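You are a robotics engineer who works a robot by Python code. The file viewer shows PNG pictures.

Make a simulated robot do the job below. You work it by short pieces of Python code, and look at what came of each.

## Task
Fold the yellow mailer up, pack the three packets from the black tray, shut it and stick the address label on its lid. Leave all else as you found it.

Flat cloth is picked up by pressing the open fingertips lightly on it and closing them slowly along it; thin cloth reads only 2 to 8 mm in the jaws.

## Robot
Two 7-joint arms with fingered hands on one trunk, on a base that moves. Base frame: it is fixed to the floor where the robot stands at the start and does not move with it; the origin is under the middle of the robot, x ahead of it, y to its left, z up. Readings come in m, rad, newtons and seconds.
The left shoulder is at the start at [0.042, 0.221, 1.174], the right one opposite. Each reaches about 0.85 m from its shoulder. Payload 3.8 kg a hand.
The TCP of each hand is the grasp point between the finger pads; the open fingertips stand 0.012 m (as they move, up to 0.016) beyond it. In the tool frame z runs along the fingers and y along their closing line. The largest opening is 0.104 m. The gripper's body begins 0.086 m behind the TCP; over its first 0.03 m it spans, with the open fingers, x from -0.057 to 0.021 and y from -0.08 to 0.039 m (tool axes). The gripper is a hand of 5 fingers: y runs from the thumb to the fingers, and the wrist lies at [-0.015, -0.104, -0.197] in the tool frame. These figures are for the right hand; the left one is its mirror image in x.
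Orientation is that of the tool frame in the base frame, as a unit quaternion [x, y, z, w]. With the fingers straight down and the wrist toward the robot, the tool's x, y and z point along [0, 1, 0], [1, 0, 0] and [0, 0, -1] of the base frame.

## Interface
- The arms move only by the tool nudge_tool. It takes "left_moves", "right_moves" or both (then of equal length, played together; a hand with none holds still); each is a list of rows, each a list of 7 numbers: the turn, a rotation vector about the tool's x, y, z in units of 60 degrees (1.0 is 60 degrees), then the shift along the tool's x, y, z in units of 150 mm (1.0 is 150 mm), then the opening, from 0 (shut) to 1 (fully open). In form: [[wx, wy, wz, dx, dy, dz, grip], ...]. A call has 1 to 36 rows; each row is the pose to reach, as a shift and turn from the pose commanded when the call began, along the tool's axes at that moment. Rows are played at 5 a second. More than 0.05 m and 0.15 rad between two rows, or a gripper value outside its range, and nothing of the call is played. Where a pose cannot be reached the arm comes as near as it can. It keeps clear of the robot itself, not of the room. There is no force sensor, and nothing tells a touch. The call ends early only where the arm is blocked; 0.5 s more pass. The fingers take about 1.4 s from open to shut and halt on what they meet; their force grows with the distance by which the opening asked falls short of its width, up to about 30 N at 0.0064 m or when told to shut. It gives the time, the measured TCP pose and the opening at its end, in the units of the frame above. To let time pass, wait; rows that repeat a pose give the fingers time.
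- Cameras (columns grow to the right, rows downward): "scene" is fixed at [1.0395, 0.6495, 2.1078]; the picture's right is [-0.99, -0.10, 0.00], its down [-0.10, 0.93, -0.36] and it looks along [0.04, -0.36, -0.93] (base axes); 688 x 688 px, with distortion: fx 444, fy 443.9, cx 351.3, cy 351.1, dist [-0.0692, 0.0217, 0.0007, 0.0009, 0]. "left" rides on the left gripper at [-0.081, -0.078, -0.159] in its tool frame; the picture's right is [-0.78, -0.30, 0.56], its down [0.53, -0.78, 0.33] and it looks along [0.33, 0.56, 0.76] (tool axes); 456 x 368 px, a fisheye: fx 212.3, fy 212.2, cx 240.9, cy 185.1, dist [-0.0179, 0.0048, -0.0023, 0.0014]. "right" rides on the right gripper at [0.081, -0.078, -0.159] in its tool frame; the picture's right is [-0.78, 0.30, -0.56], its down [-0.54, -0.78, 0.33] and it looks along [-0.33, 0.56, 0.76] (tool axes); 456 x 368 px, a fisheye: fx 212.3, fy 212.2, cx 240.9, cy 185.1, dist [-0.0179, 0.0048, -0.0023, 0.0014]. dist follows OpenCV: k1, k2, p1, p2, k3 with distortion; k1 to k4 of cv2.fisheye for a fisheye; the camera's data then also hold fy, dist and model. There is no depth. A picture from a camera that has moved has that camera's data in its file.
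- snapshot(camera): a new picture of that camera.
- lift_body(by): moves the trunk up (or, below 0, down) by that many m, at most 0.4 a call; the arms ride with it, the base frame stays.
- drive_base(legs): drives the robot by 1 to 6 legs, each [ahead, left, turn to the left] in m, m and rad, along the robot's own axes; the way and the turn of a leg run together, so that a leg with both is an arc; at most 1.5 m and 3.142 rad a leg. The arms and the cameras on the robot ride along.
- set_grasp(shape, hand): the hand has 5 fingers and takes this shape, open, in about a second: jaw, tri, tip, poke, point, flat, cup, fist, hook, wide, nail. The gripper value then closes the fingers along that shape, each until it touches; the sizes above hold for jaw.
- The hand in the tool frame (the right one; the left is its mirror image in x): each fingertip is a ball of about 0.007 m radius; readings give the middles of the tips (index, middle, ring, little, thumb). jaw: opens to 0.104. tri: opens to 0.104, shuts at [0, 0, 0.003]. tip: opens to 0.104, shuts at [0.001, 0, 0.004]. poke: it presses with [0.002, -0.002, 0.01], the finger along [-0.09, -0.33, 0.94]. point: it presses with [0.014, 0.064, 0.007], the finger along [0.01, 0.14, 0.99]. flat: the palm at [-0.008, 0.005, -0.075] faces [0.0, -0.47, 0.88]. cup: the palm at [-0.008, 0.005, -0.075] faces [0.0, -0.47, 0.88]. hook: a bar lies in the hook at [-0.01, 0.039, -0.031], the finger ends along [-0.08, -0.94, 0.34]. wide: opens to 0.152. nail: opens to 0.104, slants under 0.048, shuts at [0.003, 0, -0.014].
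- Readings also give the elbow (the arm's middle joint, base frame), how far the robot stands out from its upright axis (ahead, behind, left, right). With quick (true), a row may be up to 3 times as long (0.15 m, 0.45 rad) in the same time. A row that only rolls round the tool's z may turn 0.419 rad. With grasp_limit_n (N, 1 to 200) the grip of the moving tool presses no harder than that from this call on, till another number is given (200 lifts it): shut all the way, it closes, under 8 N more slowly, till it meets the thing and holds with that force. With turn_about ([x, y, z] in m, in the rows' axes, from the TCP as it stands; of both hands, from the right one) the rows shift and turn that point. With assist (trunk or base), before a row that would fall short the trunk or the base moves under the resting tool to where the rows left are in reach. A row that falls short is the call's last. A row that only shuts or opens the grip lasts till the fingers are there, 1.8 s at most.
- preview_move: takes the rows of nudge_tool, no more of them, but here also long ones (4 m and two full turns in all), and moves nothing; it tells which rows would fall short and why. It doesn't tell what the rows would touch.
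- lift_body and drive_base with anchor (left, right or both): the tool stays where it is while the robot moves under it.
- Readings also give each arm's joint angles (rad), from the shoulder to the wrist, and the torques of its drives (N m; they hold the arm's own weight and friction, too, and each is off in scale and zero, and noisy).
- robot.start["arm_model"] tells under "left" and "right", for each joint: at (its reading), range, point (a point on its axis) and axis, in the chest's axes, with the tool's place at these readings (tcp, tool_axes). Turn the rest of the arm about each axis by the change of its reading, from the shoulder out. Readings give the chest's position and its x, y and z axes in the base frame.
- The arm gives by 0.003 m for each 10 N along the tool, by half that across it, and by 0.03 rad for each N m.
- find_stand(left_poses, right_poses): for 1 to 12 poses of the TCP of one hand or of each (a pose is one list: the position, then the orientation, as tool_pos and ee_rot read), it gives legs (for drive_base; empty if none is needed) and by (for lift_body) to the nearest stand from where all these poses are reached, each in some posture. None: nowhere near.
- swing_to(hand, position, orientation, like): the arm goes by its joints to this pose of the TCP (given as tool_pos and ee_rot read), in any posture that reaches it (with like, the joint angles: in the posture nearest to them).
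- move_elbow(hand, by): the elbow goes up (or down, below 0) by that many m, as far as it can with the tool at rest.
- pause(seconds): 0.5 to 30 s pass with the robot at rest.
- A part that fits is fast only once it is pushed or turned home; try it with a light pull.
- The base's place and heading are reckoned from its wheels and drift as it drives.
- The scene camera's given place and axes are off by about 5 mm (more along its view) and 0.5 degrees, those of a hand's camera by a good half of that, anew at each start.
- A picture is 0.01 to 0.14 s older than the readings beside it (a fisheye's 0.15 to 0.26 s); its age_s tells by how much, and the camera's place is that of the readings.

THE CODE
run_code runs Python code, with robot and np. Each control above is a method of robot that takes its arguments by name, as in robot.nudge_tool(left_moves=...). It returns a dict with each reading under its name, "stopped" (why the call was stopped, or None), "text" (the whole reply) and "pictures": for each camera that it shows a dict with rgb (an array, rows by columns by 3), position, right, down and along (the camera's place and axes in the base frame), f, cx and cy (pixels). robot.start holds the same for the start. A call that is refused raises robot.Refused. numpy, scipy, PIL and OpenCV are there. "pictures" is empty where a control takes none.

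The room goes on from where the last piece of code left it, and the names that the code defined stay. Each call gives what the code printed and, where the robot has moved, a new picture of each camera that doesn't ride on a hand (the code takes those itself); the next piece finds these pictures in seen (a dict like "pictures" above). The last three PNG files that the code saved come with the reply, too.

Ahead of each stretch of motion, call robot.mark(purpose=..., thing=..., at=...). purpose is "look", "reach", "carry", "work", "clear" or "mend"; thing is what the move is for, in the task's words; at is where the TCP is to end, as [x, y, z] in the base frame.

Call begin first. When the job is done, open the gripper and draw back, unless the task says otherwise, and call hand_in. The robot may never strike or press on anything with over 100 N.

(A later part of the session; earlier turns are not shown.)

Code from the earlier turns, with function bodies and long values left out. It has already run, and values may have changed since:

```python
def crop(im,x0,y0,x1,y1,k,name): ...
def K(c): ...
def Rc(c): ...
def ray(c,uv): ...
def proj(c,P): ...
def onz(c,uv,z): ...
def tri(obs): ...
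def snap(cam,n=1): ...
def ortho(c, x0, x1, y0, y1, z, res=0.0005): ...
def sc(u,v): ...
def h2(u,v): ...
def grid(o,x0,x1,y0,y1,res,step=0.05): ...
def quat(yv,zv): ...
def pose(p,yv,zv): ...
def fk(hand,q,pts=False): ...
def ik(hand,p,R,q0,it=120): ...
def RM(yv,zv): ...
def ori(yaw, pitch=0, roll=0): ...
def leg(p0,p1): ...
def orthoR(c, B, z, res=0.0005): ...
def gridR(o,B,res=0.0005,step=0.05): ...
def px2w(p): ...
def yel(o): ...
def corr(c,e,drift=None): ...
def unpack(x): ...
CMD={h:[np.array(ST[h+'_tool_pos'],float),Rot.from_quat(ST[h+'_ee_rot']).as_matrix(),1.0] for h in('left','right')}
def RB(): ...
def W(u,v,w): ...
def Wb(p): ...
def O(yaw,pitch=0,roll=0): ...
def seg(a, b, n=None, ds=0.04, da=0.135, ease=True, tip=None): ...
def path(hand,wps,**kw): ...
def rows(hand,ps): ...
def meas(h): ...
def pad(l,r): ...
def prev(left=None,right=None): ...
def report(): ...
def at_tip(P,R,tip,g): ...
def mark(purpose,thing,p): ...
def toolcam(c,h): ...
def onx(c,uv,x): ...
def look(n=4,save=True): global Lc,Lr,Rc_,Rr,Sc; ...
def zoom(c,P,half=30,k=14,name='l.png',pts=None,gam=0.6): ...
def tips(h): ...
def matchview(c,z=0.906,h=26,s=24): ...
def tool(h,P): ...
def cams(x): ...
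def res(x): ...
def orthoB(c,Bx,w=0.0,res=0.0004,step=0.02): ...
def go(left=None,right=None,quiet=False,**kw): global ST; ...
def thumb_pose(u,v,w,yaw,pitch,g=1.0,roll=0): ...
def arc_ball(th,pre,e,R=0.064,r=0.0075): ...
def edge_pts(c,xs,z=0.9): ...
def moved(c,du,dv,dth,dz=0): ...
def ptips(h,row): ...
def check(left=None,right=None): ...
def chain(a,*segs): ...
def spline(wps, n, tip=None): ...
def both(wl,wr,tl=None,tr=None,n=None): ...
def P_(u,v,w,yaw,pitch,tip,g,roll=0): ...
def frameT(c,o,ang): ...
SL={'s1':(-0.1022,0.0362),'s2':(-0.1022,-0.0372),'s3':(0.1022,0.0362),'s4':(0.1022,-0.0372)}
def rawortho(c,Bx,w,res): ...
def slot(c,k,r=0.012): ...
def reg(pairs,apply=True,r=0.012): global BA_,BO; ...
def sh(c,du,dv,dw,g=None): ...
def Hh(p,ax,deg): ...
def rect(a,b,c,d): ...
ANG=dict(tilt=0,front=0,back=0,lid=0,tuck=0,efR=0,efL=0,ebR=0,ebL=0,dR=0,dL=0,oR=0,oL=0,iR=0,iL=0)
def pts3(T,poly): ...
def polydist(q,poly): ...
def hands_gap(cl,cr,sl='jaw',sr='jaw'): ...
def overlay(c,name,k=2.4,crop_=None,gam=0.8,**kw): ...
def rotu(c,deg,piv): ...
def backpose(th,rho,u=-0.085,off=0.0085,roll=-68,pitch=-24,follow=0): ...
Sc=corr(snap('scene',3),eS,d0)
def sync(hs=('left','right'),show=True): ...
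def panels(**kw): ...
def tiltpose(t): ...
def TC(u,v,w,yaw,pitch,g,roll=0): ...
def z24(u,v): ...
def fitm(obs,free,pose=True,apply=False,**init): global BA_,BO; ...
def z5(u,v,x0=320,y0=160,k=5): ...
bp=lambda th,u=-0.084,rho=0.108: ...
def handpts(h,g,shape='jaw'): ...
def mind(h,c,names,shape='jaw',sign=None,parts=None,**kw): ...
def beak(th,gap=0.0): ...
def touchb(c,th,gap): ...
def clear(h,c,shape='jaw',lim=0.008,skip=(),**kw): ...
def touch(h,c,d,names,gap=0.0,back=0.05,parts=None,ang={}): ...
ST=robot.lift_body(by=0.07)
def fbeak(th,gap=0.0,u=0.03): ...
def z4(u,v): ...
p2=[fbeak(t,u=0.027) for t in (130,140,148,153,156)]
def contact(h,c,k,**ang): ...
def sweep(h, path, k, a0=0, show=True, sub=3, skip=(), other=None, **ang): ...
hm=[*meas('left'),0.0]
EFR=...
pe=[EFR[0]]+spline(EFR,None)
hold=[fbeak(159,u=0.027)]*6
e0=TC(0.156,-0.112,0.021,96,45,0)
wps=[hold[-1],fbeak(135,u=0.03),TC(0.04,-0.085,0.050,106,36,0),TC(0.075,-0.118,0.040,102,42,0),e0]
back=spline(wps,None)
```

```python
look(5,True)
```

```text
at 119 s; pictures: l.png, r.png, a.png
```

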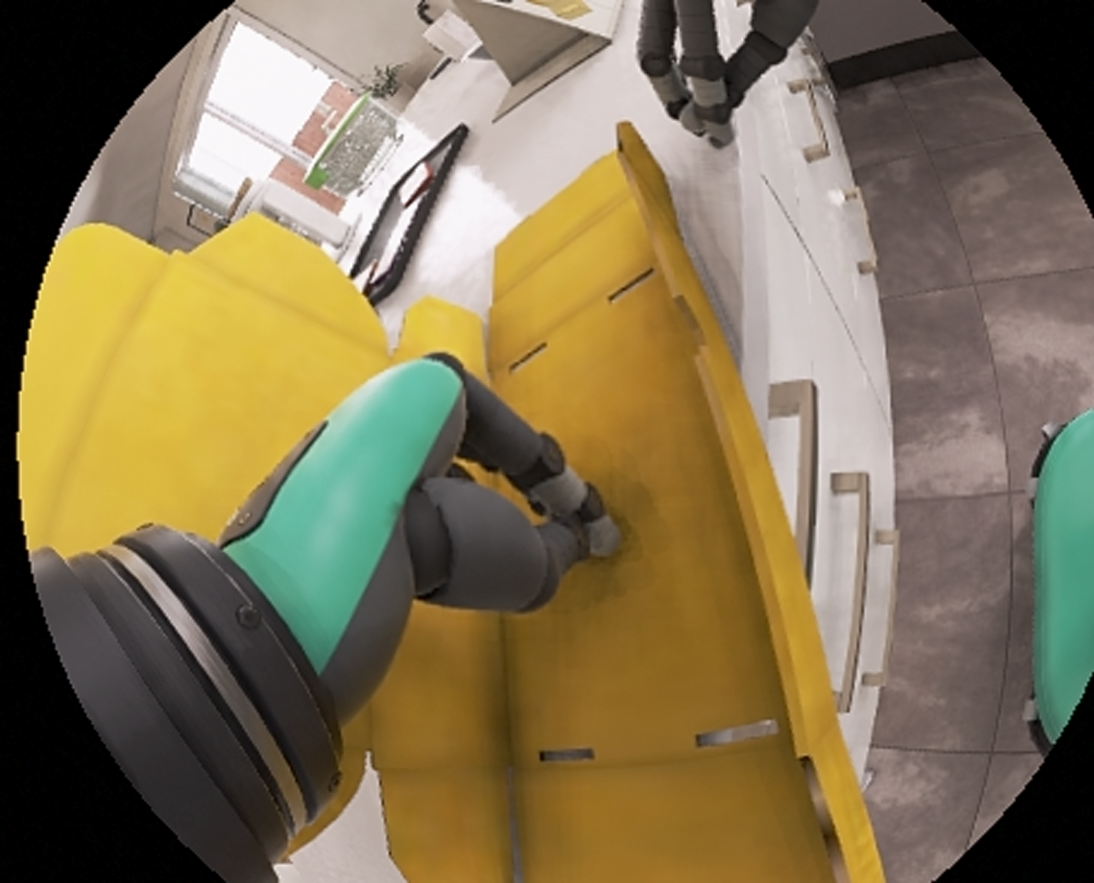

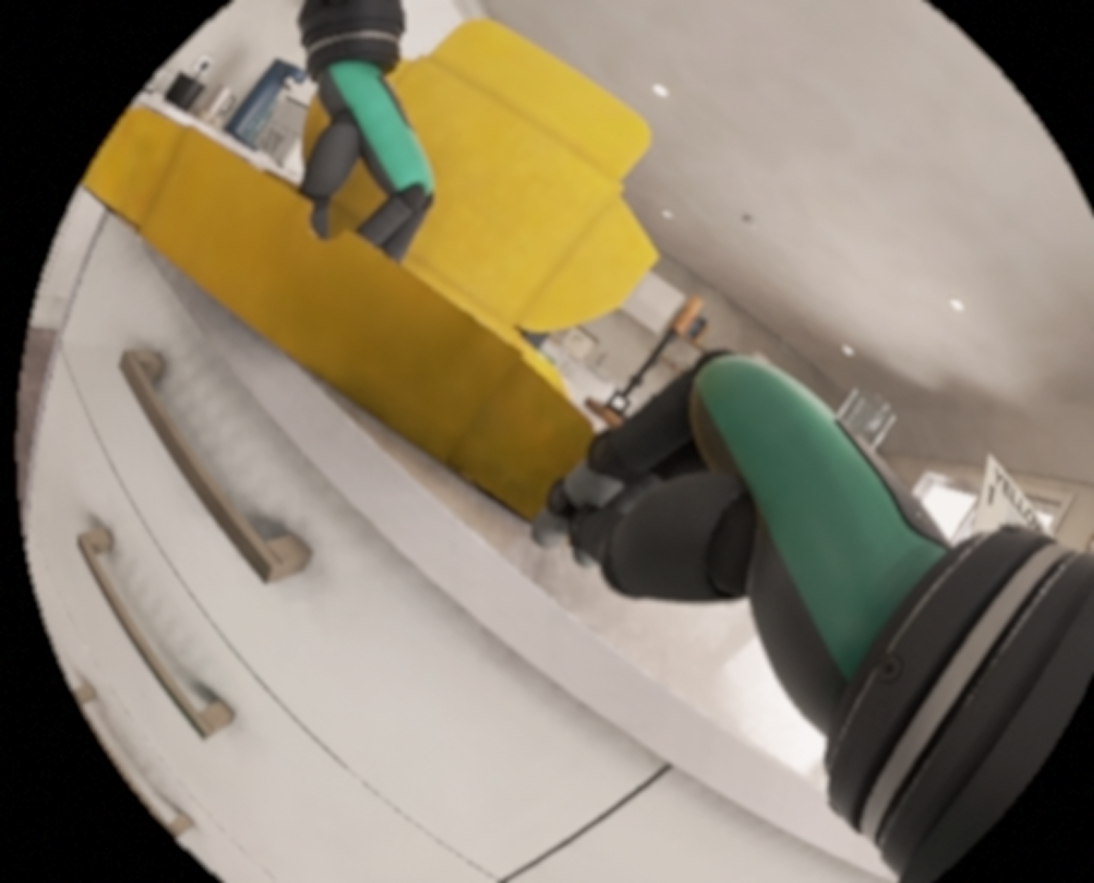

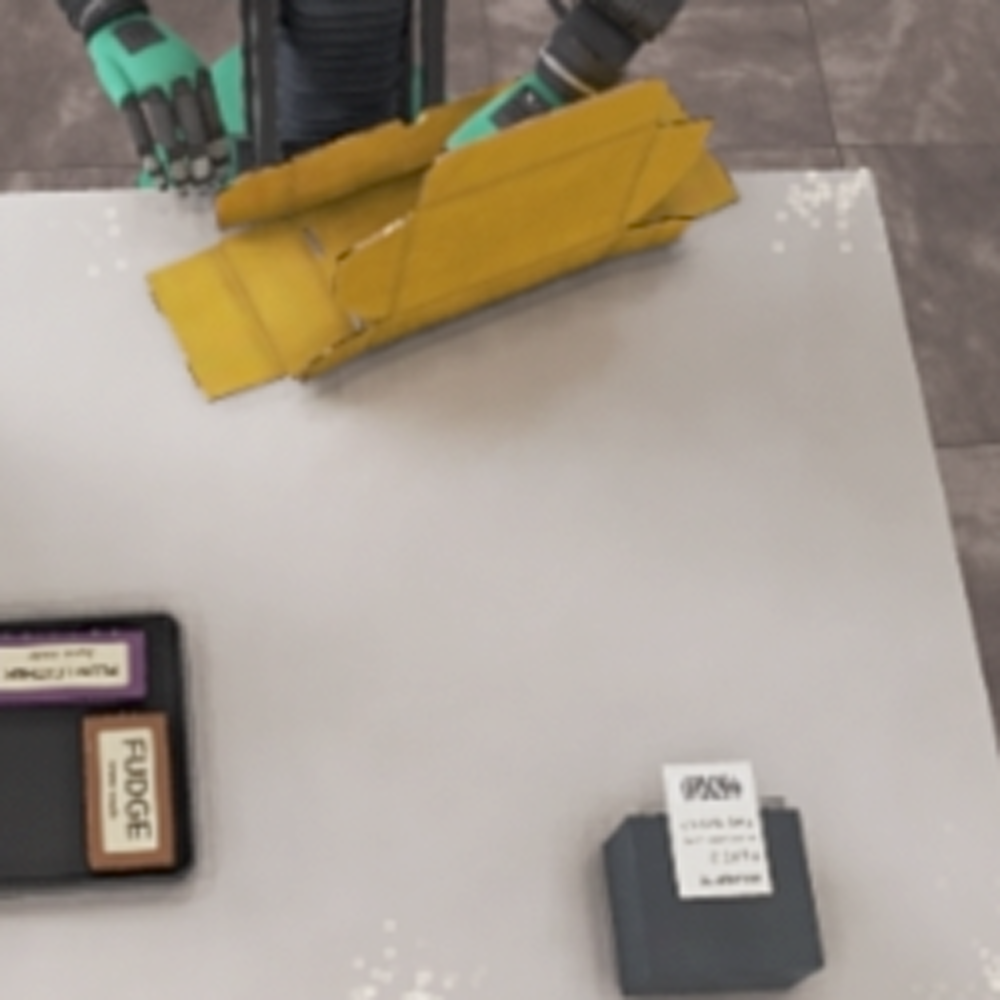

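```python
obs=[(Lc,'base',SL['s1'],z24(566,755)),(Lc,'base',SL['s2'],z24(736,733)),(Lc,'base',SL['s3'],z24(528,357)),(Lc,'base',SL['s4'],z24(631,286)),
(Lc,'front',(-.1055,-.133),z24(806,755)),(Lc,'ebR',(.169,.1135),z24(430,296)),(Lc,'ebR',(.169,.0765),z24(478,315)),(Lc,'efR',(.145,-.128),z24(622,123)),(Lc,'ebL',(-.145,.127),z24(388,853)),
(Rc_,'front',(-.1055,-.133),z24(190,127)),(Rc_,'front',(.1055,-.133),z24(524,350)),(Rc_,'front',(.1055,-.069),z24(450,466)),(Rc_,'front',(-.1055,-.069),z24(140,232)),
(Rc_,'lid',(.098,.265),z24(622,188)),(Rc_,'lid',(-.098,.265),z24(421,58)),(Lc,'lid',(.098,.265),z24(172,252)),(Lc,'dR',(.151,.24),z24(252,212)),(Rc_,'dR',(.151,.24),z24(657,258)),(Rc_,'lid',(.098,.132),z24(518,329)),(Lc,'lid',(-.098,.132),z24(368,750)),
(Rc_,'efL',(-.145,-.128),z24(135,106)),(Lc,'efL',(-.145,-.128),z24(848,875)),
(Sc,'iR',(.241,.063),z4(210,401)),(Sc,'iR',(.241,-.064),z4(147,275)),(Sc,'iL',(-.241,.063),z4(739,200))]
r=fitm(obs,['front','back','lid','ebR','ebL','efR','efL'],front=85)
s=robot.snapshot(camera='scene');print(s.get('right_fingertips'),s.get('left_fingertips'),s.get('right_gripper_width'));print(ST['right_fingertips'])
```

```text
du,dv mm, turn [-0.3  3.7  1.3] {'front': np.float64(81.5), 'back': np.float64(78.8), 'lid': np.float64(9.1), 'ebR': np.float64(-8.2), 'ebL': np.float64(-12.0), 'efR': np.float64(-10.1), 'efL': np.float64(-5.1)} res [ 0.4  0.3  0.3  1.   0.2  2.4  2.2  2.8  1.8  1.1  2.2  2.3  1.6  1.6  0.3  0.9  0.8  0.6  2.2  0.2  4.1 19.7  1.   0.8  1.5]
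None None None
[[0.008, 0.0014, 0.0036], [-0.0097, 0.003, 0.004], [-0.0271, -0.0002, -0.0011], [-0.0423, 0.0063, -0.0119], [-0.0005, 0.0051, 0.0007]]
at 121 s; pictures: none, as the robot has not moved
```

```python
del obs[21]
r=fitm(obs,['front','back','lid','ebR','ebL','efR','efL'],front=85,apply=True);ANG.update({k:float(v) for k,v in r.items()})
hm=[*meas('left'),0.0]
EFR=[CMD['right'],TC(0.156,-0.075,0.020,100,45,0),TC(0.151,-0.043,0.020,118,42,0),TC(0.128,-0.022,0.020,146,37,0),TC(0.095,-0.018,0.020,168,33,0),TC(0.066,-0.030,0.020,178,32,0)]
pe=spline(EFR,15)
sweep('right',[EFR[0]]+pe,'efR',a0=-10,front=86,other=hm);print(check(None,pe))
```

```text
du,dv mm, turn [-0.4  3.6  1.3] {'front': np.float64(81.5), 'back': np.float64(78.7), 'lid': np.float64(9.2), 'ebR': np.float64(-8.2), 'ebL': np.float64(-12.2), 'efR': np.float64(-9.9), 'efL': np.float64(-18.8)} res [0.3 0.3 0.3 1.1 0.5 2.3 2.2 2.8 1.8 1.1 2.  2.5 1.6 1.6 0.3 0.9 0.8 0.6 2.2 0.2 0.2 1.  0.7 1.5]
0 [ 0.1538 -0.119   0.021 ] efR -10 middle 20 at [ 0.1643 -0.1115  0.0374] [] index-index 174
1 [ 0.1552 -0.0991  0.0205] efR -10 middle 0 at [ 0.1654 -0.0913  0.0369] [] index-index 164
2 [ 0.1556 -0.0696  0.02  ] efR 19 middle 0 at [ 0.1649 -0.0608  0.0364] [] index-index 151
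3 [ 0.1547 -0.0561  0.02  ] efR 32 middle 0 at [ 0.163  -0.0461  0.0363] [] middle-index 146
4 [ 0.1531 -0.047   0.02  ] efR 41 index 0 at [ 0.1461 -0.0461  0.0194] [] middle-index 140
5 [ 0.1493 -0.0409  0.02  ] efR 49 index 0 at [ 0.1422 -0.0407  0.0193] [] middle-index 135
6 [ 0.1449 -0.0356  0.02  ] efR 57 index 0 at [ 0.1378 -0.0362  0.0192] [] middle-index 129
7 [ 0.1402 -0.0309  0.02  ] efR 64 index 0 at [ 0.1333 -0.0322  0.0191] [] middle-index 124
8 [ 0.1351 -0.0266  0.02  ] efR 71 index -0 at [ 0.1284 -0.0287  0.0191] [] middle-middle 117
9 [ 0.1292 -0.0227  0.02  ] efR 79 index 0 at [ 0.1228 -0.0255  0.019 ] [] middle-middle 108
10 [ 0.1222 -0.0197  0.02  ] efR 87 index -0 at [ 0.1161 -0.0231  0.0189] [] middle-middle 99
11 [ 0.1138 -0.0182  0.02  ] efR 97 index 0 at [ 0.1081 -0.0223  0.0189] [] middle-middle 88
12 [ 0.1039 -0.0178  0.02  ] efR 108 index -0 at [ 0.0987 -0.0225  0.0188] [] middle-middle 76
13 [ 0.0922 -0.0184  0.02  ] efR 121 index 0 at [ 0.0875 -0.0236  0.0187] [] middle-middle 62
14 [ 0.0742 -0.0259  0.02  ] efR 142 index 0 at [ 0.0702 -0.0316  0.0187] [] middle-middle 47
15 [ 0.066 -0.03   0.02 ] efR 150 index -0 at [ 0.0622 -0.0359  0.0187] [] index-middle 40
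True
at 123 s; pictures: scene
```

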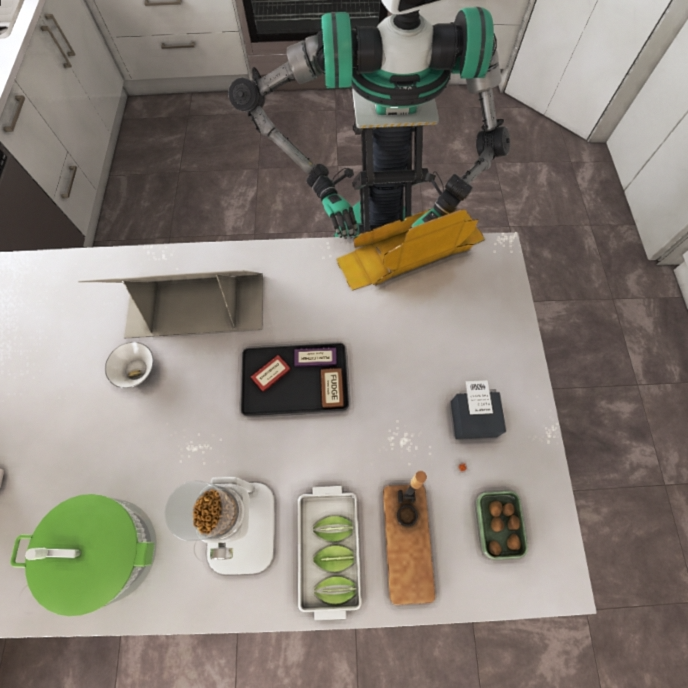

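```python
look(2,True);print(s.keys());print(s['text'][:600])
```

```text
dict_keys(['stopped', 'text', 'taken', 'pictures'])
taken
at 124 s; pictures: l.png, r.png, a.png
```

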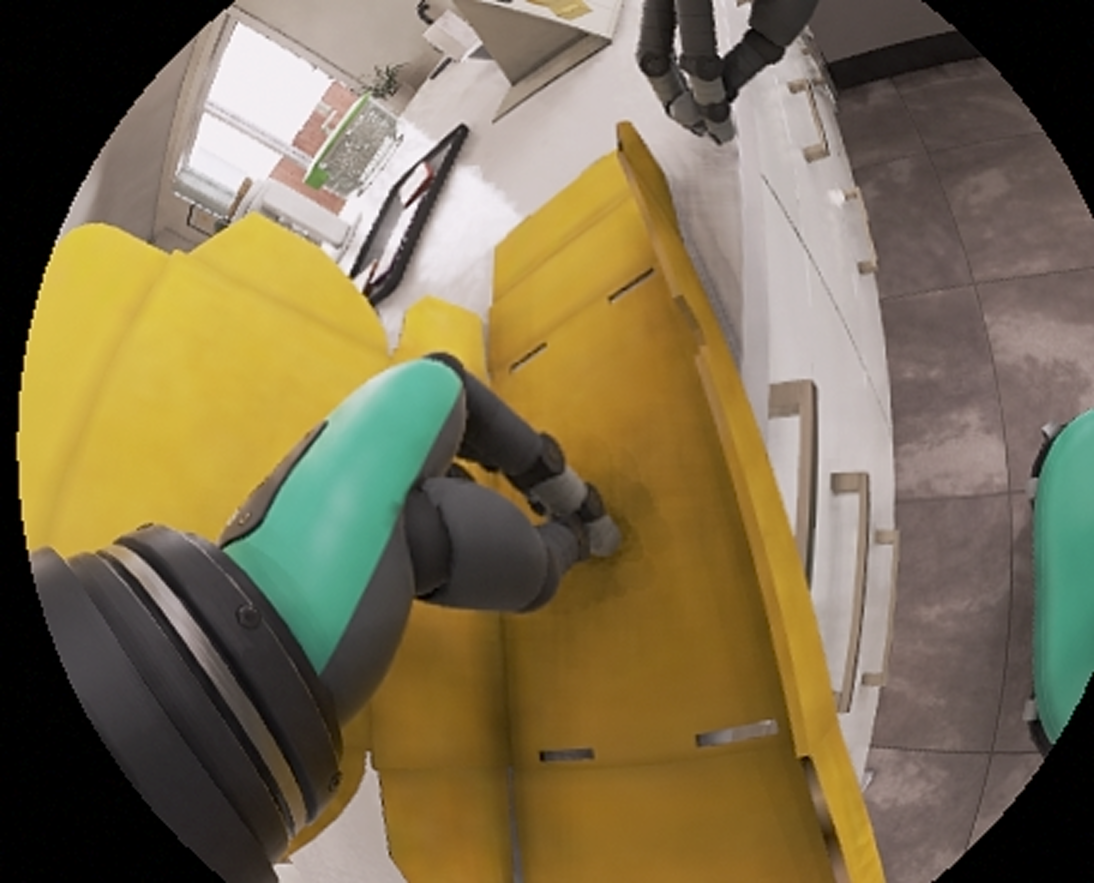

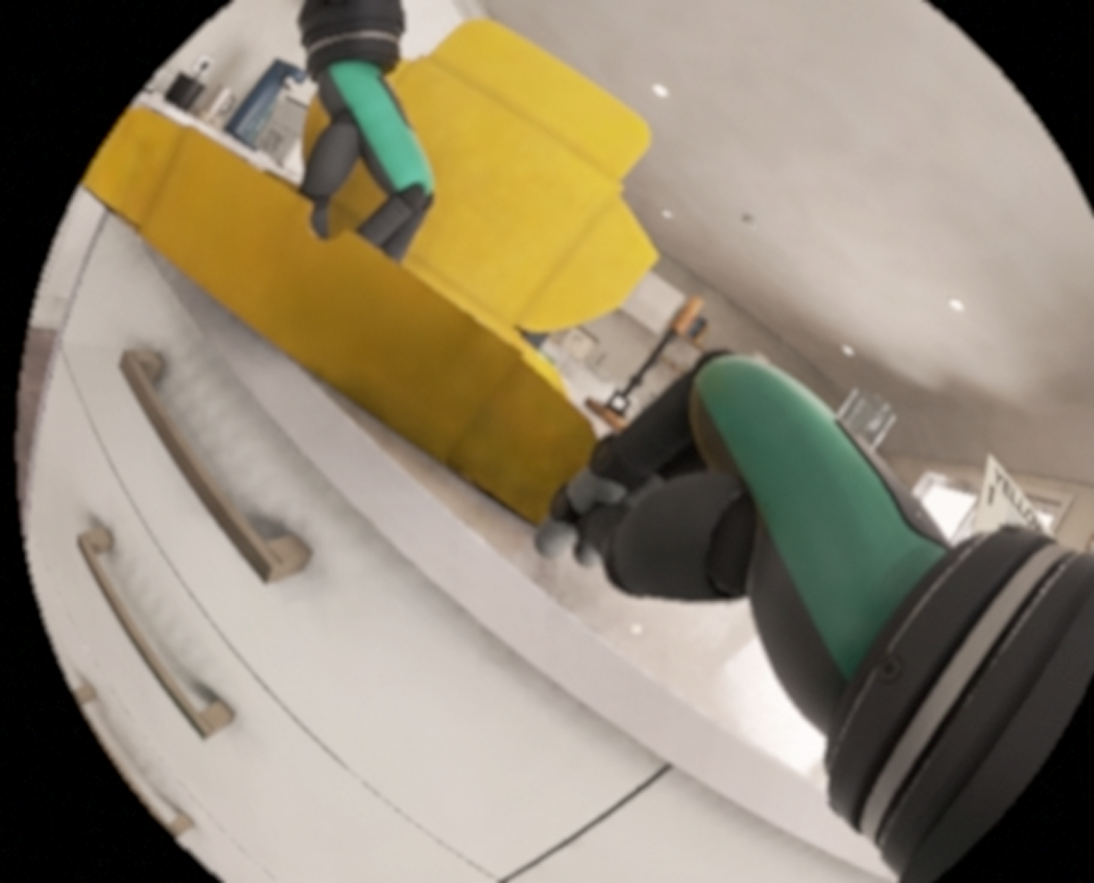

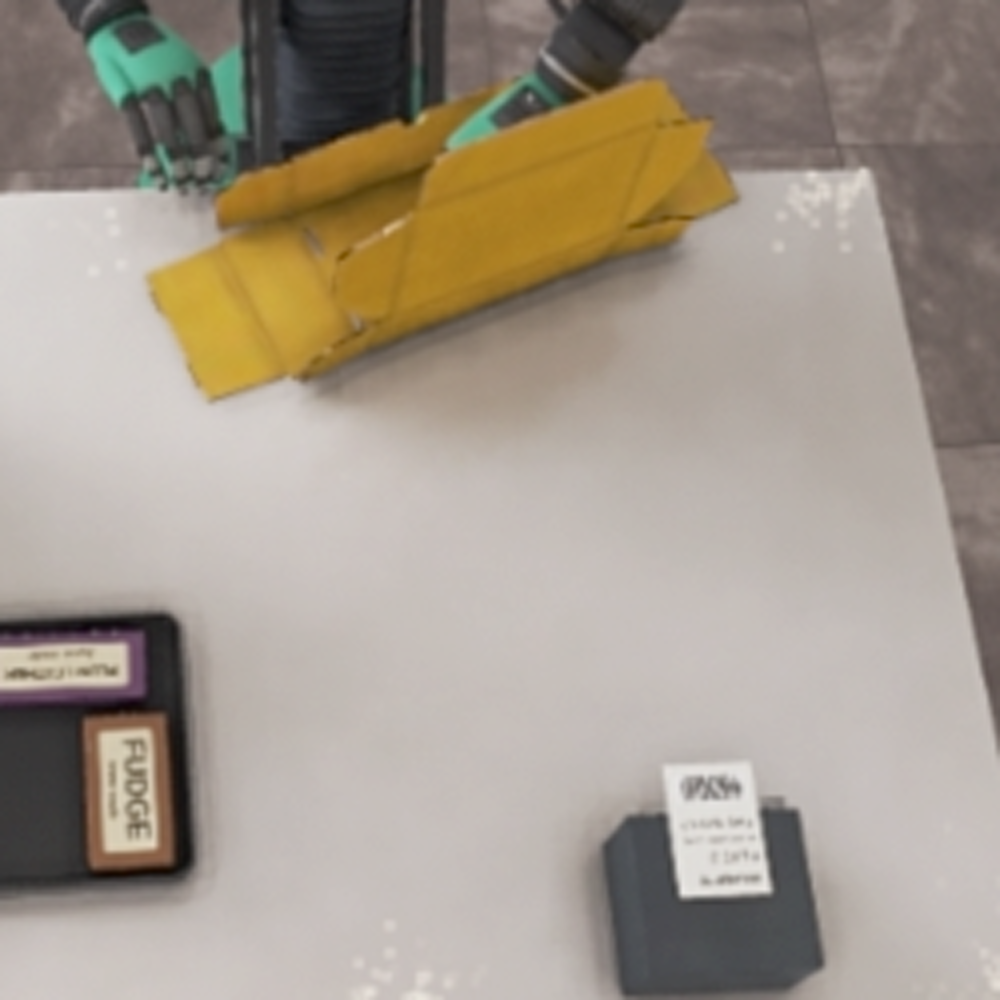

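```python
pe=[sh(c,0,0,0.001) for c in pe]
mark('work','yellow mailer (fold right front ear)',pe[-1][0])
if check(None,pe): go(None,pe)
print(ST['right_fingertips'])
look(1,False);look(3,False)
overlay(Lc,'l.png',efR=145);overlay(Rc_,'r.png',efR=145);overlay(Sc,'a.png',5,(320,160,520,320),efR=145)
```

```text
t 128.0
left box [-0.0216  0.0037  0.014 ] err [0.0013 0.0011 0.0065] rot [ 0.0104 -0.0096 -0.0021] w 0.0 q [0.555, 0.356, -0.613, 1.717, 0.785, -1.21, -0.412] tq [6.42, 1.97, 1.54, 1.5, -0.25, -0.4, -0.07]
right box [ 0.0675 -0.0296  0.0225] err [0.0015 0.0004 0.0015] rot [ 0.0071 -0.0007 -0.0006] w 0.0 q [0.911, 0.356, -0.696, 0.841, -1.218, 1.62, 1.457] tq [16.61, 1.18, 4.27, 4.9, 1.13, 0.15, 0.07]
[[0.0067, 0.0014, 0.0042], [-0.0125, 0.0, 0.0031], [-0.0268, 0.0034, -0.0009], [-0.0423, 0.0063, -0.0119], [-0.0022, 0.014, -0.0045]]
at 129 s; pictures: scene, l.png, r.png, a.png
```

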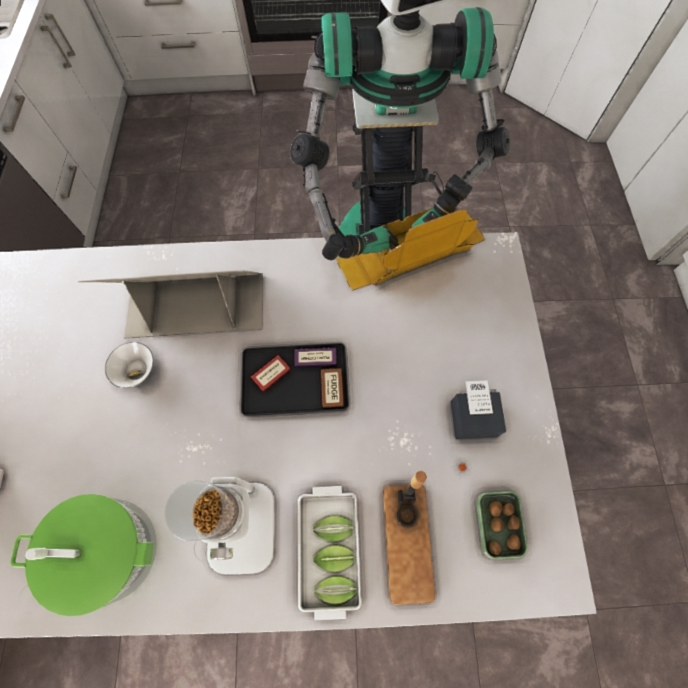

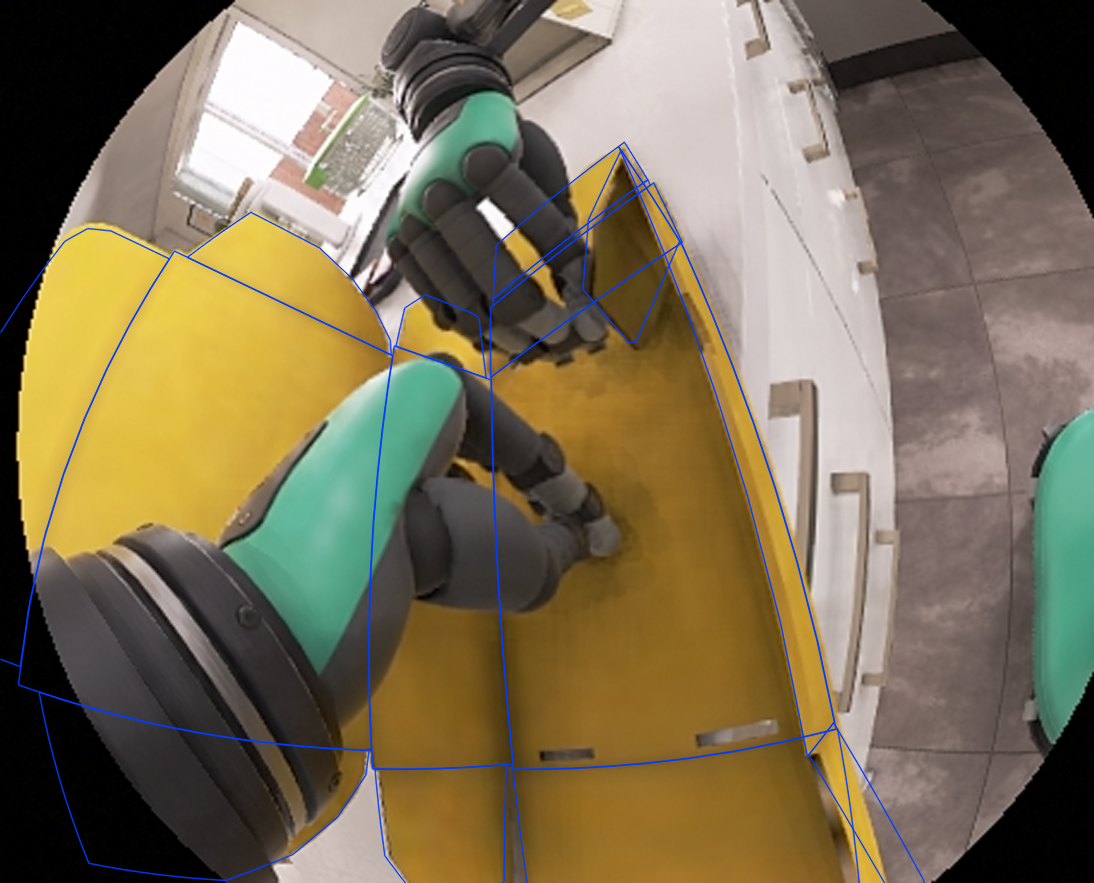

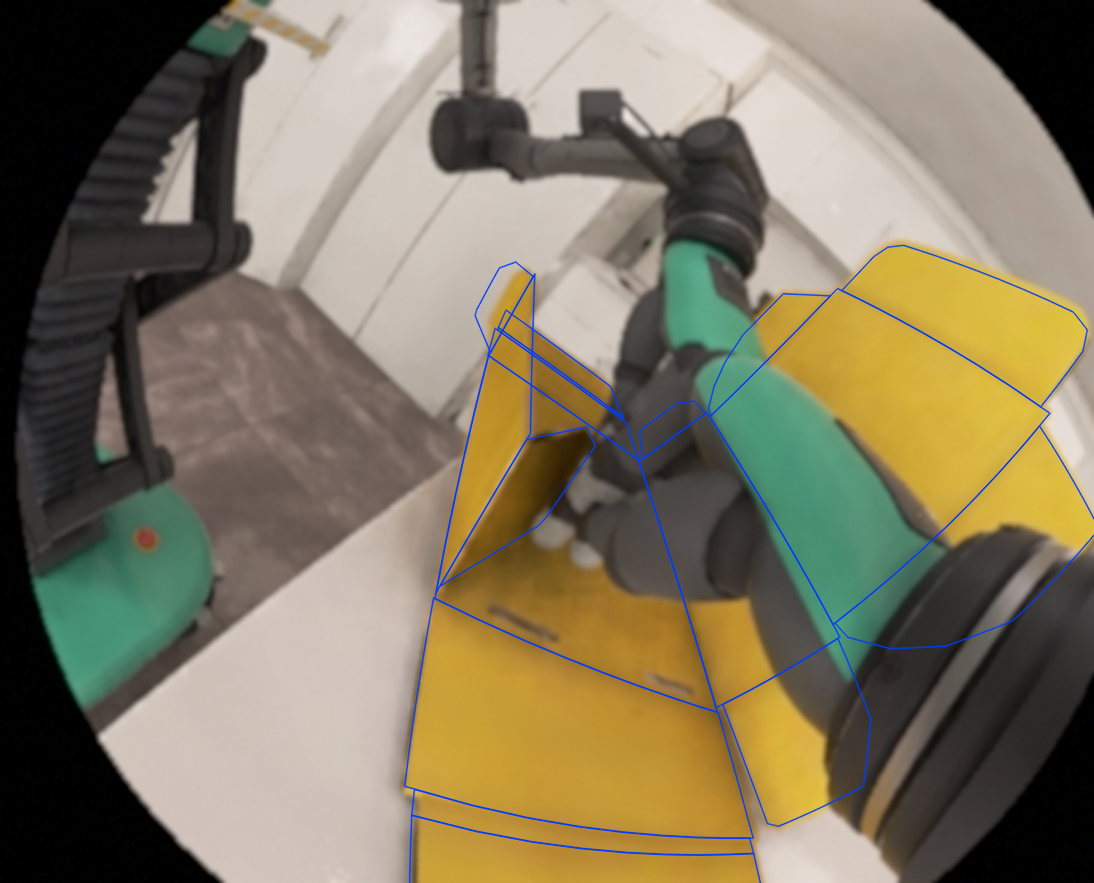

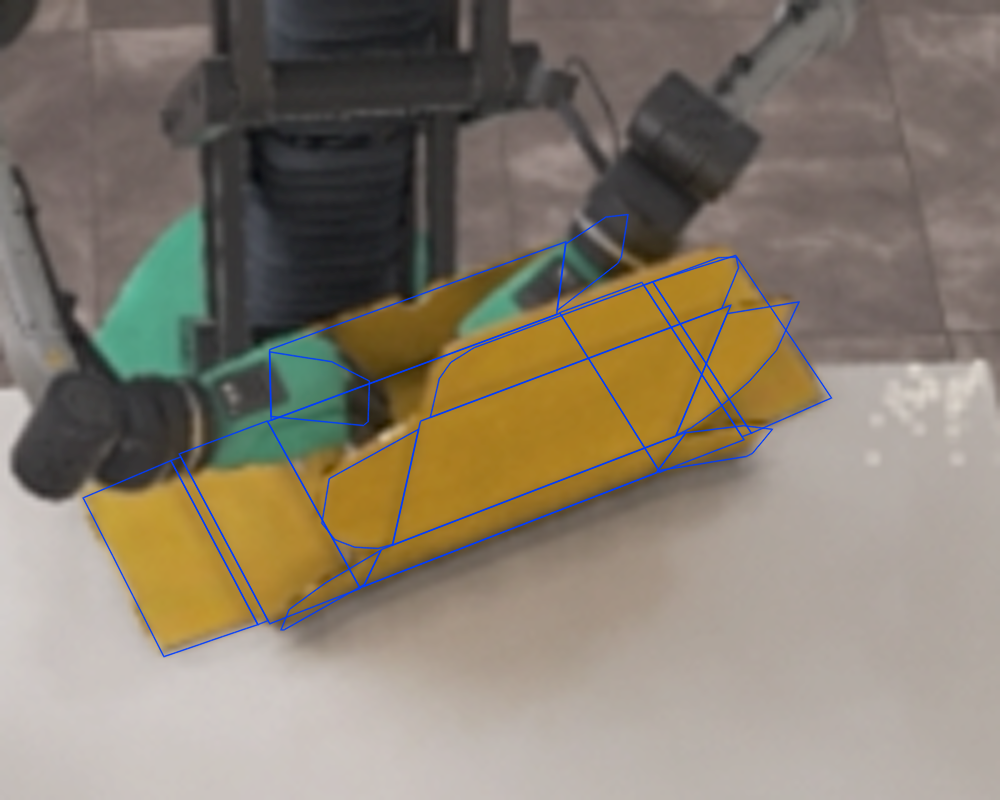

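```python
ANG.update(efL=-8,efR=78)
print([ (j['at'],j['range']) for j in robot.start['arm_model']['right']['joints']] if 'joints' in robot.start['arm_model']['right'] else robot.start['arm_model']['right'])
print(ST['text'])
```

```text
{'at': [1.78687, 0.69394, -1.12644, 2.02615, 1.22854, -1.81113, 1.19887], 'range': [[-1.15192, 2.96706], [-0.40143, 2.56563], [-2.56563, 2.56563], [0.03491, 2.51327], [-2.86234, 2.86234], [-2.00713, 2.00713], [-3.00197, 3.00197]], 'point': [[0.0397, -0.1521, 0.0002], [0.0397, -0.2212, 0.0002], [0.1055, -0.2772, 0.0147], [0.2729, -0.3874, 0.0645], [0.3088, -0.3004, 0.1196], [0.3296, -0.0986, 0.2123], [0.3675, -0.0987, 0.1724]], 'axis': [[0.0, -1.0, 0.0], [0.2146, 0.0, -0.9767], [0.7509, -0.6395, 0.165], [-0.4623, -0.3305, 0.8228], [0.0935, 0.9046, 0.4159], [0.6754, -0.3645, 0.641], [0.6882, -0.0007, -0.7255]], 'slides': [False, False, False, False, False, False, False], 'tcp': [0.4557, -0.0838, 0.0282], 'tool_axes': [[0.0014, 1.0, 0.0003], [0.9936, -0.0014, 0.113], [0.113, 0.0002, -0.9936]]}
t: 128.0
left_tool_pos: [0.911, -0.2048, 0.914]
left_ee_rot: [0.426, 0.902, 0.057, -0.026]
left_gripper_width: 0.0
left_shape: jaw
left_fingertips: [[-0.0066, -0.0024, 0.0006], [0.0081, 0.0081, 0.0044], [0.0275, 0.0043, 0.0005], [0.0431, 0.0059, -0.013], [0.0022, 0.0039, -0.0009]]
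left_joint angles: [0.555, 0.356, -0.613, 1.717, 0.785, -1.21, -0.412]
left_joint torques: [6.42, 1.97, 1.54, 1.5, -0.25, -0.4, -0.07]
left_elbow: [0.6847, -0.5676, 1.0151]
right_tool_pos: [1.0051, -0.1908, 0.9225]
right_ee_rot: [0.82, -0.502, -0.147, 0.233]
right_gripper_width: 0.0
right_shape: jaw
right_fingertips: [[0.0067, 0.0014, 0.0042], [-0.0125, 0.0, 0.0031], [-0.0268, 0.0034, -0.0009], [-0.0423, 0.0063, -0.0119], [-0.0022, 0.014, -0.0045]]
right_joint angles: [0.911, 0.356, -0.696, 0.841, -1.218, 1.62, 1.457]
right_joint torques: [16.61, 1.18, 4.27, 4.9, 1.13, 0.15, 0.07]
right_elbow: [1.2743, -0.3998, 1.0816]
right joints allow a turn about the tool's z of: [1.222, -0.349]
trunk travel left (down, up): [-0.321, 0.135]
robot x, y, heading: [1.0136, -0.6956, 1.738]
stands out: [0.618, 0.37, 0.381, 0.378]
chest position: [1.0168, -0.7139, 1.2493]
chest axes: [[-0.1643, 0.9852, -0.0485], [-0.9864, -0.1645, -0.0001], [-0.0081, 0.0478, 0.9988]]
at 129 s; pictures: none, as the robot has not moved
```

```python
hR=TC(0.036,-0.002,0.0075,165,16,0,-3)
print('holder',clear('right',hR,lim=0.012),clear('right',hR,lim=0.012,efR=100,back=90))
hRm=sh(hR,0,0,0.0065)
b0=TC(-0.157,0.116,0.024,-8,38,0,-9)
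wl=[sh(CMD['left'],-0.01,0,0.02),TC(-0.12,0.005,0.035,8,22,0,2),TC(-0.195,0.05,0.032,0,33,0,-4),TC(-0.195,0.105,0.027,-6,37,0,-8),b0]
pl=spline([CMD['left']]+wl,None)
for c in pl: print(Wb(c[0]),clear('left',c,lim=0.012))
EBL=[b0,TC(-0.157,0.07,0.024,-8,38,0,-9),TC(-0.154,0.03,0.023,-5,36,0,-6),TC(-0.143,0.002,0.021,0,33,0,-2),TC(-0.115,-0.004,0.020,2,32,0,0),TC(-0.066,0.004,0.020,4,30,0,0)]
pe=spline(EBL,13)
sweep('left',[b0]+pe,'ebL',a0=-12,back=88,other=hRm);print(check(pl+pe))
```

```text
holder ['index-base(in) -4', 'middle-base(in) -4', 'ring-base(in) 1', 'thumb-base(in) -5', 'thumb-table -4'] ['index-base(in) -4', 'middle-base(in) -4', 'ring-base(in) 1', 'thumb-base(in) -5', 'thumb-efR(in) 11', 'thumb-table -4']
[-0.0324  0.0026  0.0273] []
[-0.0617 -0.0004  0.0323] []
[-0.0976 -0.0016  0.0346] []
[-0.1307  0.011   0.0349] []
[-0.1658  0.0314  0.0338] ['little-ebL(in) 11']
[-0.1965  0.0514  0.0318] []
[-0.1996  0.0904  0.0284] []
[-0.1732  0.1153  0.0249] []
[-0.157  0.116  0.024] []
0 [-0.157  0.116  0.024] ebL -12 index 21 at [-0.1597  0.1116  0.0387] [] index-middle 182
1 [-0.1573  0.1066  0.024 ] ebL -12 index 12 at [-0.16    0.1021  0.0387] [] index-middle 178
2 [-0.1574  0.0894  0.024 ] ebL -7 index -0 at [-0.1546  0.0828  0.024 ] [] middle-middle 170
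3 [-0.1571  0.0722  0.024 ] ebL 13 index -0 at [-0.1543  0.0657  0.024 ] [] middle-middle 162
4 [-0.1566  0.055   0.0238] ebL 32 index 0 at [-0.1537  0.0485  0.0237] [] middle-middle 155
5 [-0.1554  0.0379  0.0233] ebL 46 index -0 at [-0.1524  0.0315  0.023 ] [] middle-middle 150
6 [-0.1525  0.0225  0.0226] ebL 56 index -0 at [-0.1493  0.0162  0.0221] [] middle-middle 144
7 [-0.1492  0.0093  0.0217] ebL 64 middle 0 at [-0.1393  0.022   0.0473] [] middle-middle 139
8 [-0.14    0.0006  0.0208] ebL 75 middle -0 at [-0.13    0.0129  0.0466] [] middle-middle 129
9 [-0.1233 -0.0031  0.0201] ebL 92 middle 0 at [-0.1131  0.0091  0.0517] [] middle-middle 112
10 [-0.1061 -0.0044  0.02  ] ebL 107 middle -0 at [-0.0959  0.0077  0.0516] [] middle-middle 95
11 [-0.0891 -0.0027  0.02  ] ebL 126 ring 0 at [-0.0856  0.0263  0.0583] [] middle-middle 78
12 [-0.0725  0.0016  0.02  ] ebL 148 little -0 at [-0.0822  0.0451  0.0526] [] middle-middle 61
13 [-0.066  0.004  0.02 ] ebL 156 little -0 at [-0.0758  0.0474  0.0527] ['little-lid(in) 4', 'palm-lid(in) 5', 'little-dL(in) 5', 'palm-dL(in) 5'] middle-middle 54
True
at 131 s; pictures: scene
```

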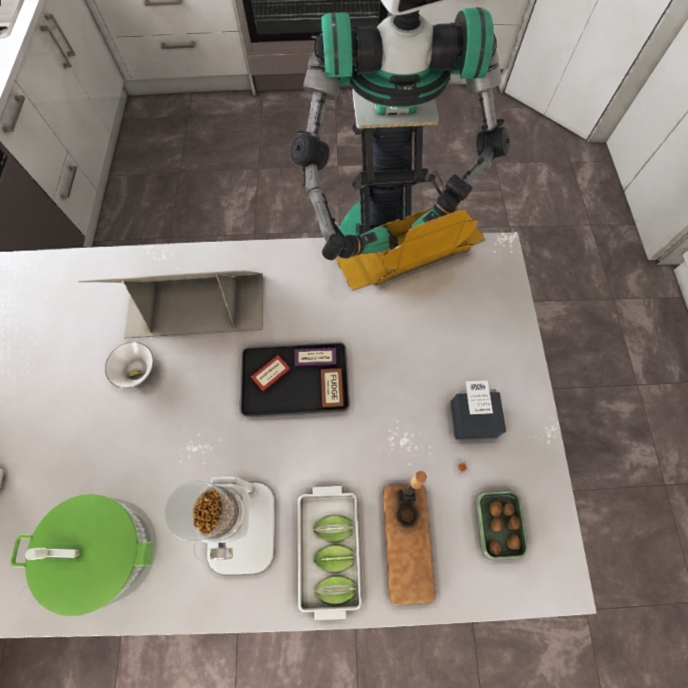

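```python
EBL=[b0,TC(-0.157,0.07,0.024,-8,38,0,-9),TC(-0.154,0.03,0.023,-4,40,0,-4),TC(-0.143,0.004,0.022,2,43,0,2),TC(-0.112,-0.002,0.021,6,44,0,9),TC(-0.062,0.010,0.020,6,40,0,16)]
pe=spline(EBL,13)
sweep('left',[b0]+pe,'ebL',a0=-12,back=84,other=hRm);print(check(pl+pe))
pr=spline([CMD['right'],TC(0.05,-0.012,0.021,170,22,0,-2),sh(hR,0.001,0,0.011),hR],6)
for c in pr: print(Wb(c[0]),hands_gap(hm,c))
```

```text
0 [-0.157  0.116  0.024] ebL -12 index 18 at [-0.1614  0.1124  0.0434] [] index-middle 182
1 [-0.1573  0.1049  0.024 ] ebL -12 index 7 at [-0.1617  0.1013  0.0434] [] index-middle 177
2 [-0.1574  0.0848  0.024 ] ebL 0 index -0 at [-0.1546  0.0783  0.024 ] [] middle-middle 168
3 [-0.1568  0.0647  0.024 ] ebL 24 index 0 at [-0.154   0.0582  0.0239] [] middle-middle 159
4 [-0.156   0.0446  0.0235] ebL 42 index -0 at [-0.153   0.0382  0.0233] [] middle-middle 153
5 [-0.1534  0.0277  0.0229] ebL 55 index 1 at [-0.1501  0.0214  0.0225] [] middle-middle 147
6 [-0.1506  0.0157  0.0225] ebL 59 middle 0 at [-0.1427  0.0269  0.0383] [] middle-middle 144
7 [-0.1463  0.0066  0.0222] ebL 66 middle -0 at [-0.1392  0.0175  0.0385] [] middle-middle 140
8 [-0.1371  0.0016  0.0218] ebL 75 middle -0 at [-0.1305  0.0119  0.0386] [] middle-middle 131
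9 [-0.1236 -0.0009  0.0213] ebL 87 middle -0 at [-0.1174  0.0086  0.0388] [] middle-middle 118
10 [-0.108  -0.0021  0.0209] ebL 101 middle 0 at [-0.1019  0.0067  0.0388] [] middle-middle 103
11 [-0.0887  0.0011  0.0205] ebL 121 ring -0 at [-0.0891  0.0281  0.0287] [] middle-middle 83
12 [-0.0696  0.0072  0.0201] ebL 143 ring -0 at [-0.0698  0.0338  0.0295] [] middle-middle 63
13 [-0.062  0.01   0.02 ] ebL 150 ring -0 at [-0.0622  0.0364  0.0298] [] middle-middle 55
True
[ 0.0634 -0.0263  0.021 ] middle-middle 36
[ 0.0579 -0.0197  0.021 ] middle-middle 26
[ 0.0517 -0.0135  0.021 ] middle-middle 16
[ 0.0436 -0.0069  0.0206] middle-middle 4
[ 0.0369 -0.0019  0.0182] middle-middle -6
[ 0.036  -0.002   0.0075] middle-middle -6
at 131 s; pictures: scene
```

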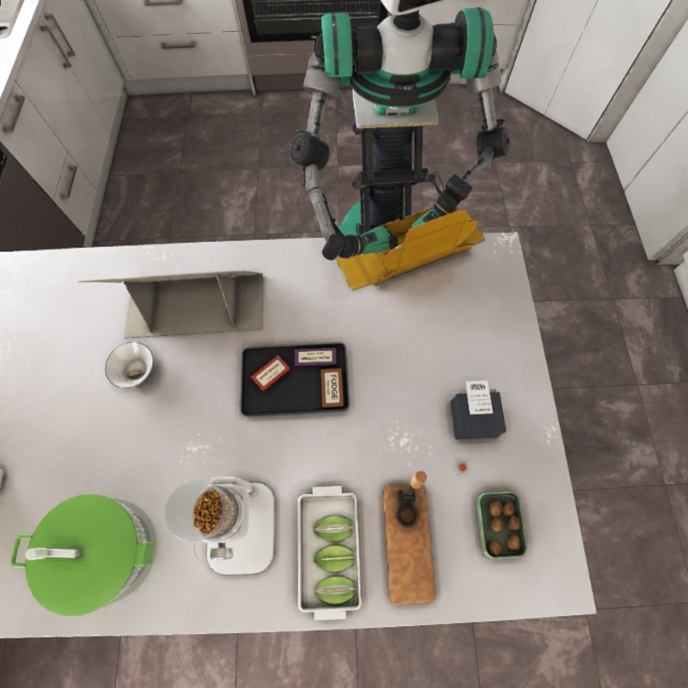

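```python
hR=TC(0.047,-0.004,0.0072,168,23,0,-3);hRm=sh(hR,0,0,0.0065)
pr=spline([CMD['right'],TC(0.054,-0.012,0.021,172,26,0,-2),sh(hR,0.001,0,0.011),hR],5)
print([hands_gap(hm,c) for c in pr],clear('right',hRm,efR=100,lim=0.01))
pl=spline([CMD['left']]+wl,10)
L_=[CMD['left']]*5+pl;R_=pr+[hR]*10
print([hands_gap(a,b) for a,b in zip(L_,R_)])
mark('reach','yellow mailer (hold base, left back ear)',b0[0])
if check(L_,R_): go(L_,R_)
print(ST['right_fingertips'],ST['left_fingertips'])
look(1,False);look(3,False)
overlay(Lc,'l.png');overlay(Rc_,'r.png');overlay(Sc,'a.png',5,(320,160,520,320))
```

```text
['middle-middle 35', 'middle-middle 25', 'middle-middle 16', 'middle-middle 9', 'middle-middle 10'] ['index-base(in) 2', 'middle-base(in) 2', 'ring-base(in) 7', 'thumb-base(in) 1', 'thumb-efR(in) -3', 'thumb-table 2']
['index-middle 34', 'middle-middle 25', 'middle-middle 16', 'middle-middle 10', 'middle-middle 10', 'middle-middle 19', 'middle-middle 48', 'middle-middle 83', 'middle-middle 118', 'middle-middle 152', 'middle-middle 187', 'middle-middle 214', 'middle-middle 225', 'index-middle 209', 'index-middle 196']
t 134.9
left box [-0.1574  0.1137  0.0247] err [-0.0004 -0.0023  0.0007] rot [ 0.0037  0.0025 -0.0009] w 0.0 q [0.813, 0.405, -0.248, 0.719, 1.777, -1.536, -1.51] tq [14.11, 4.33, 3.51, 6.5, 1.15, -0.04, 0.07]
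right box [ 0.0459 -0.002   0.0124] err [-0.0011  0.002   0.0052] rot [0.0012 0.0026 0.0035] w 0.0 q [0.852, 0.403, -0.74, 1.086, -1.351, 1.339, 1.655] tq [12.2, 2.22, 2.41, 2.44, -0.71, 0.21, -0.24]
[[0.0049, -0.0037, 0.0012], [-0.0102, -0.0065, -0.0012], [-0.0272, 0.0002, -0.001], [-0.0423, 0.0063, -0.0119], [-0.0026, 0.0187, -0.0066]] [[-0.0052, -0.0049, 0.001], [0.0074, 0.0088, 0.0049], [0.0275, 0.0043, 0.0005], [0.0431, 0.0059, -0.013], [0.0026, 0.0048, -0.0011]]
at 135 s; pictures: scene, l.png, r.png, a.png
```

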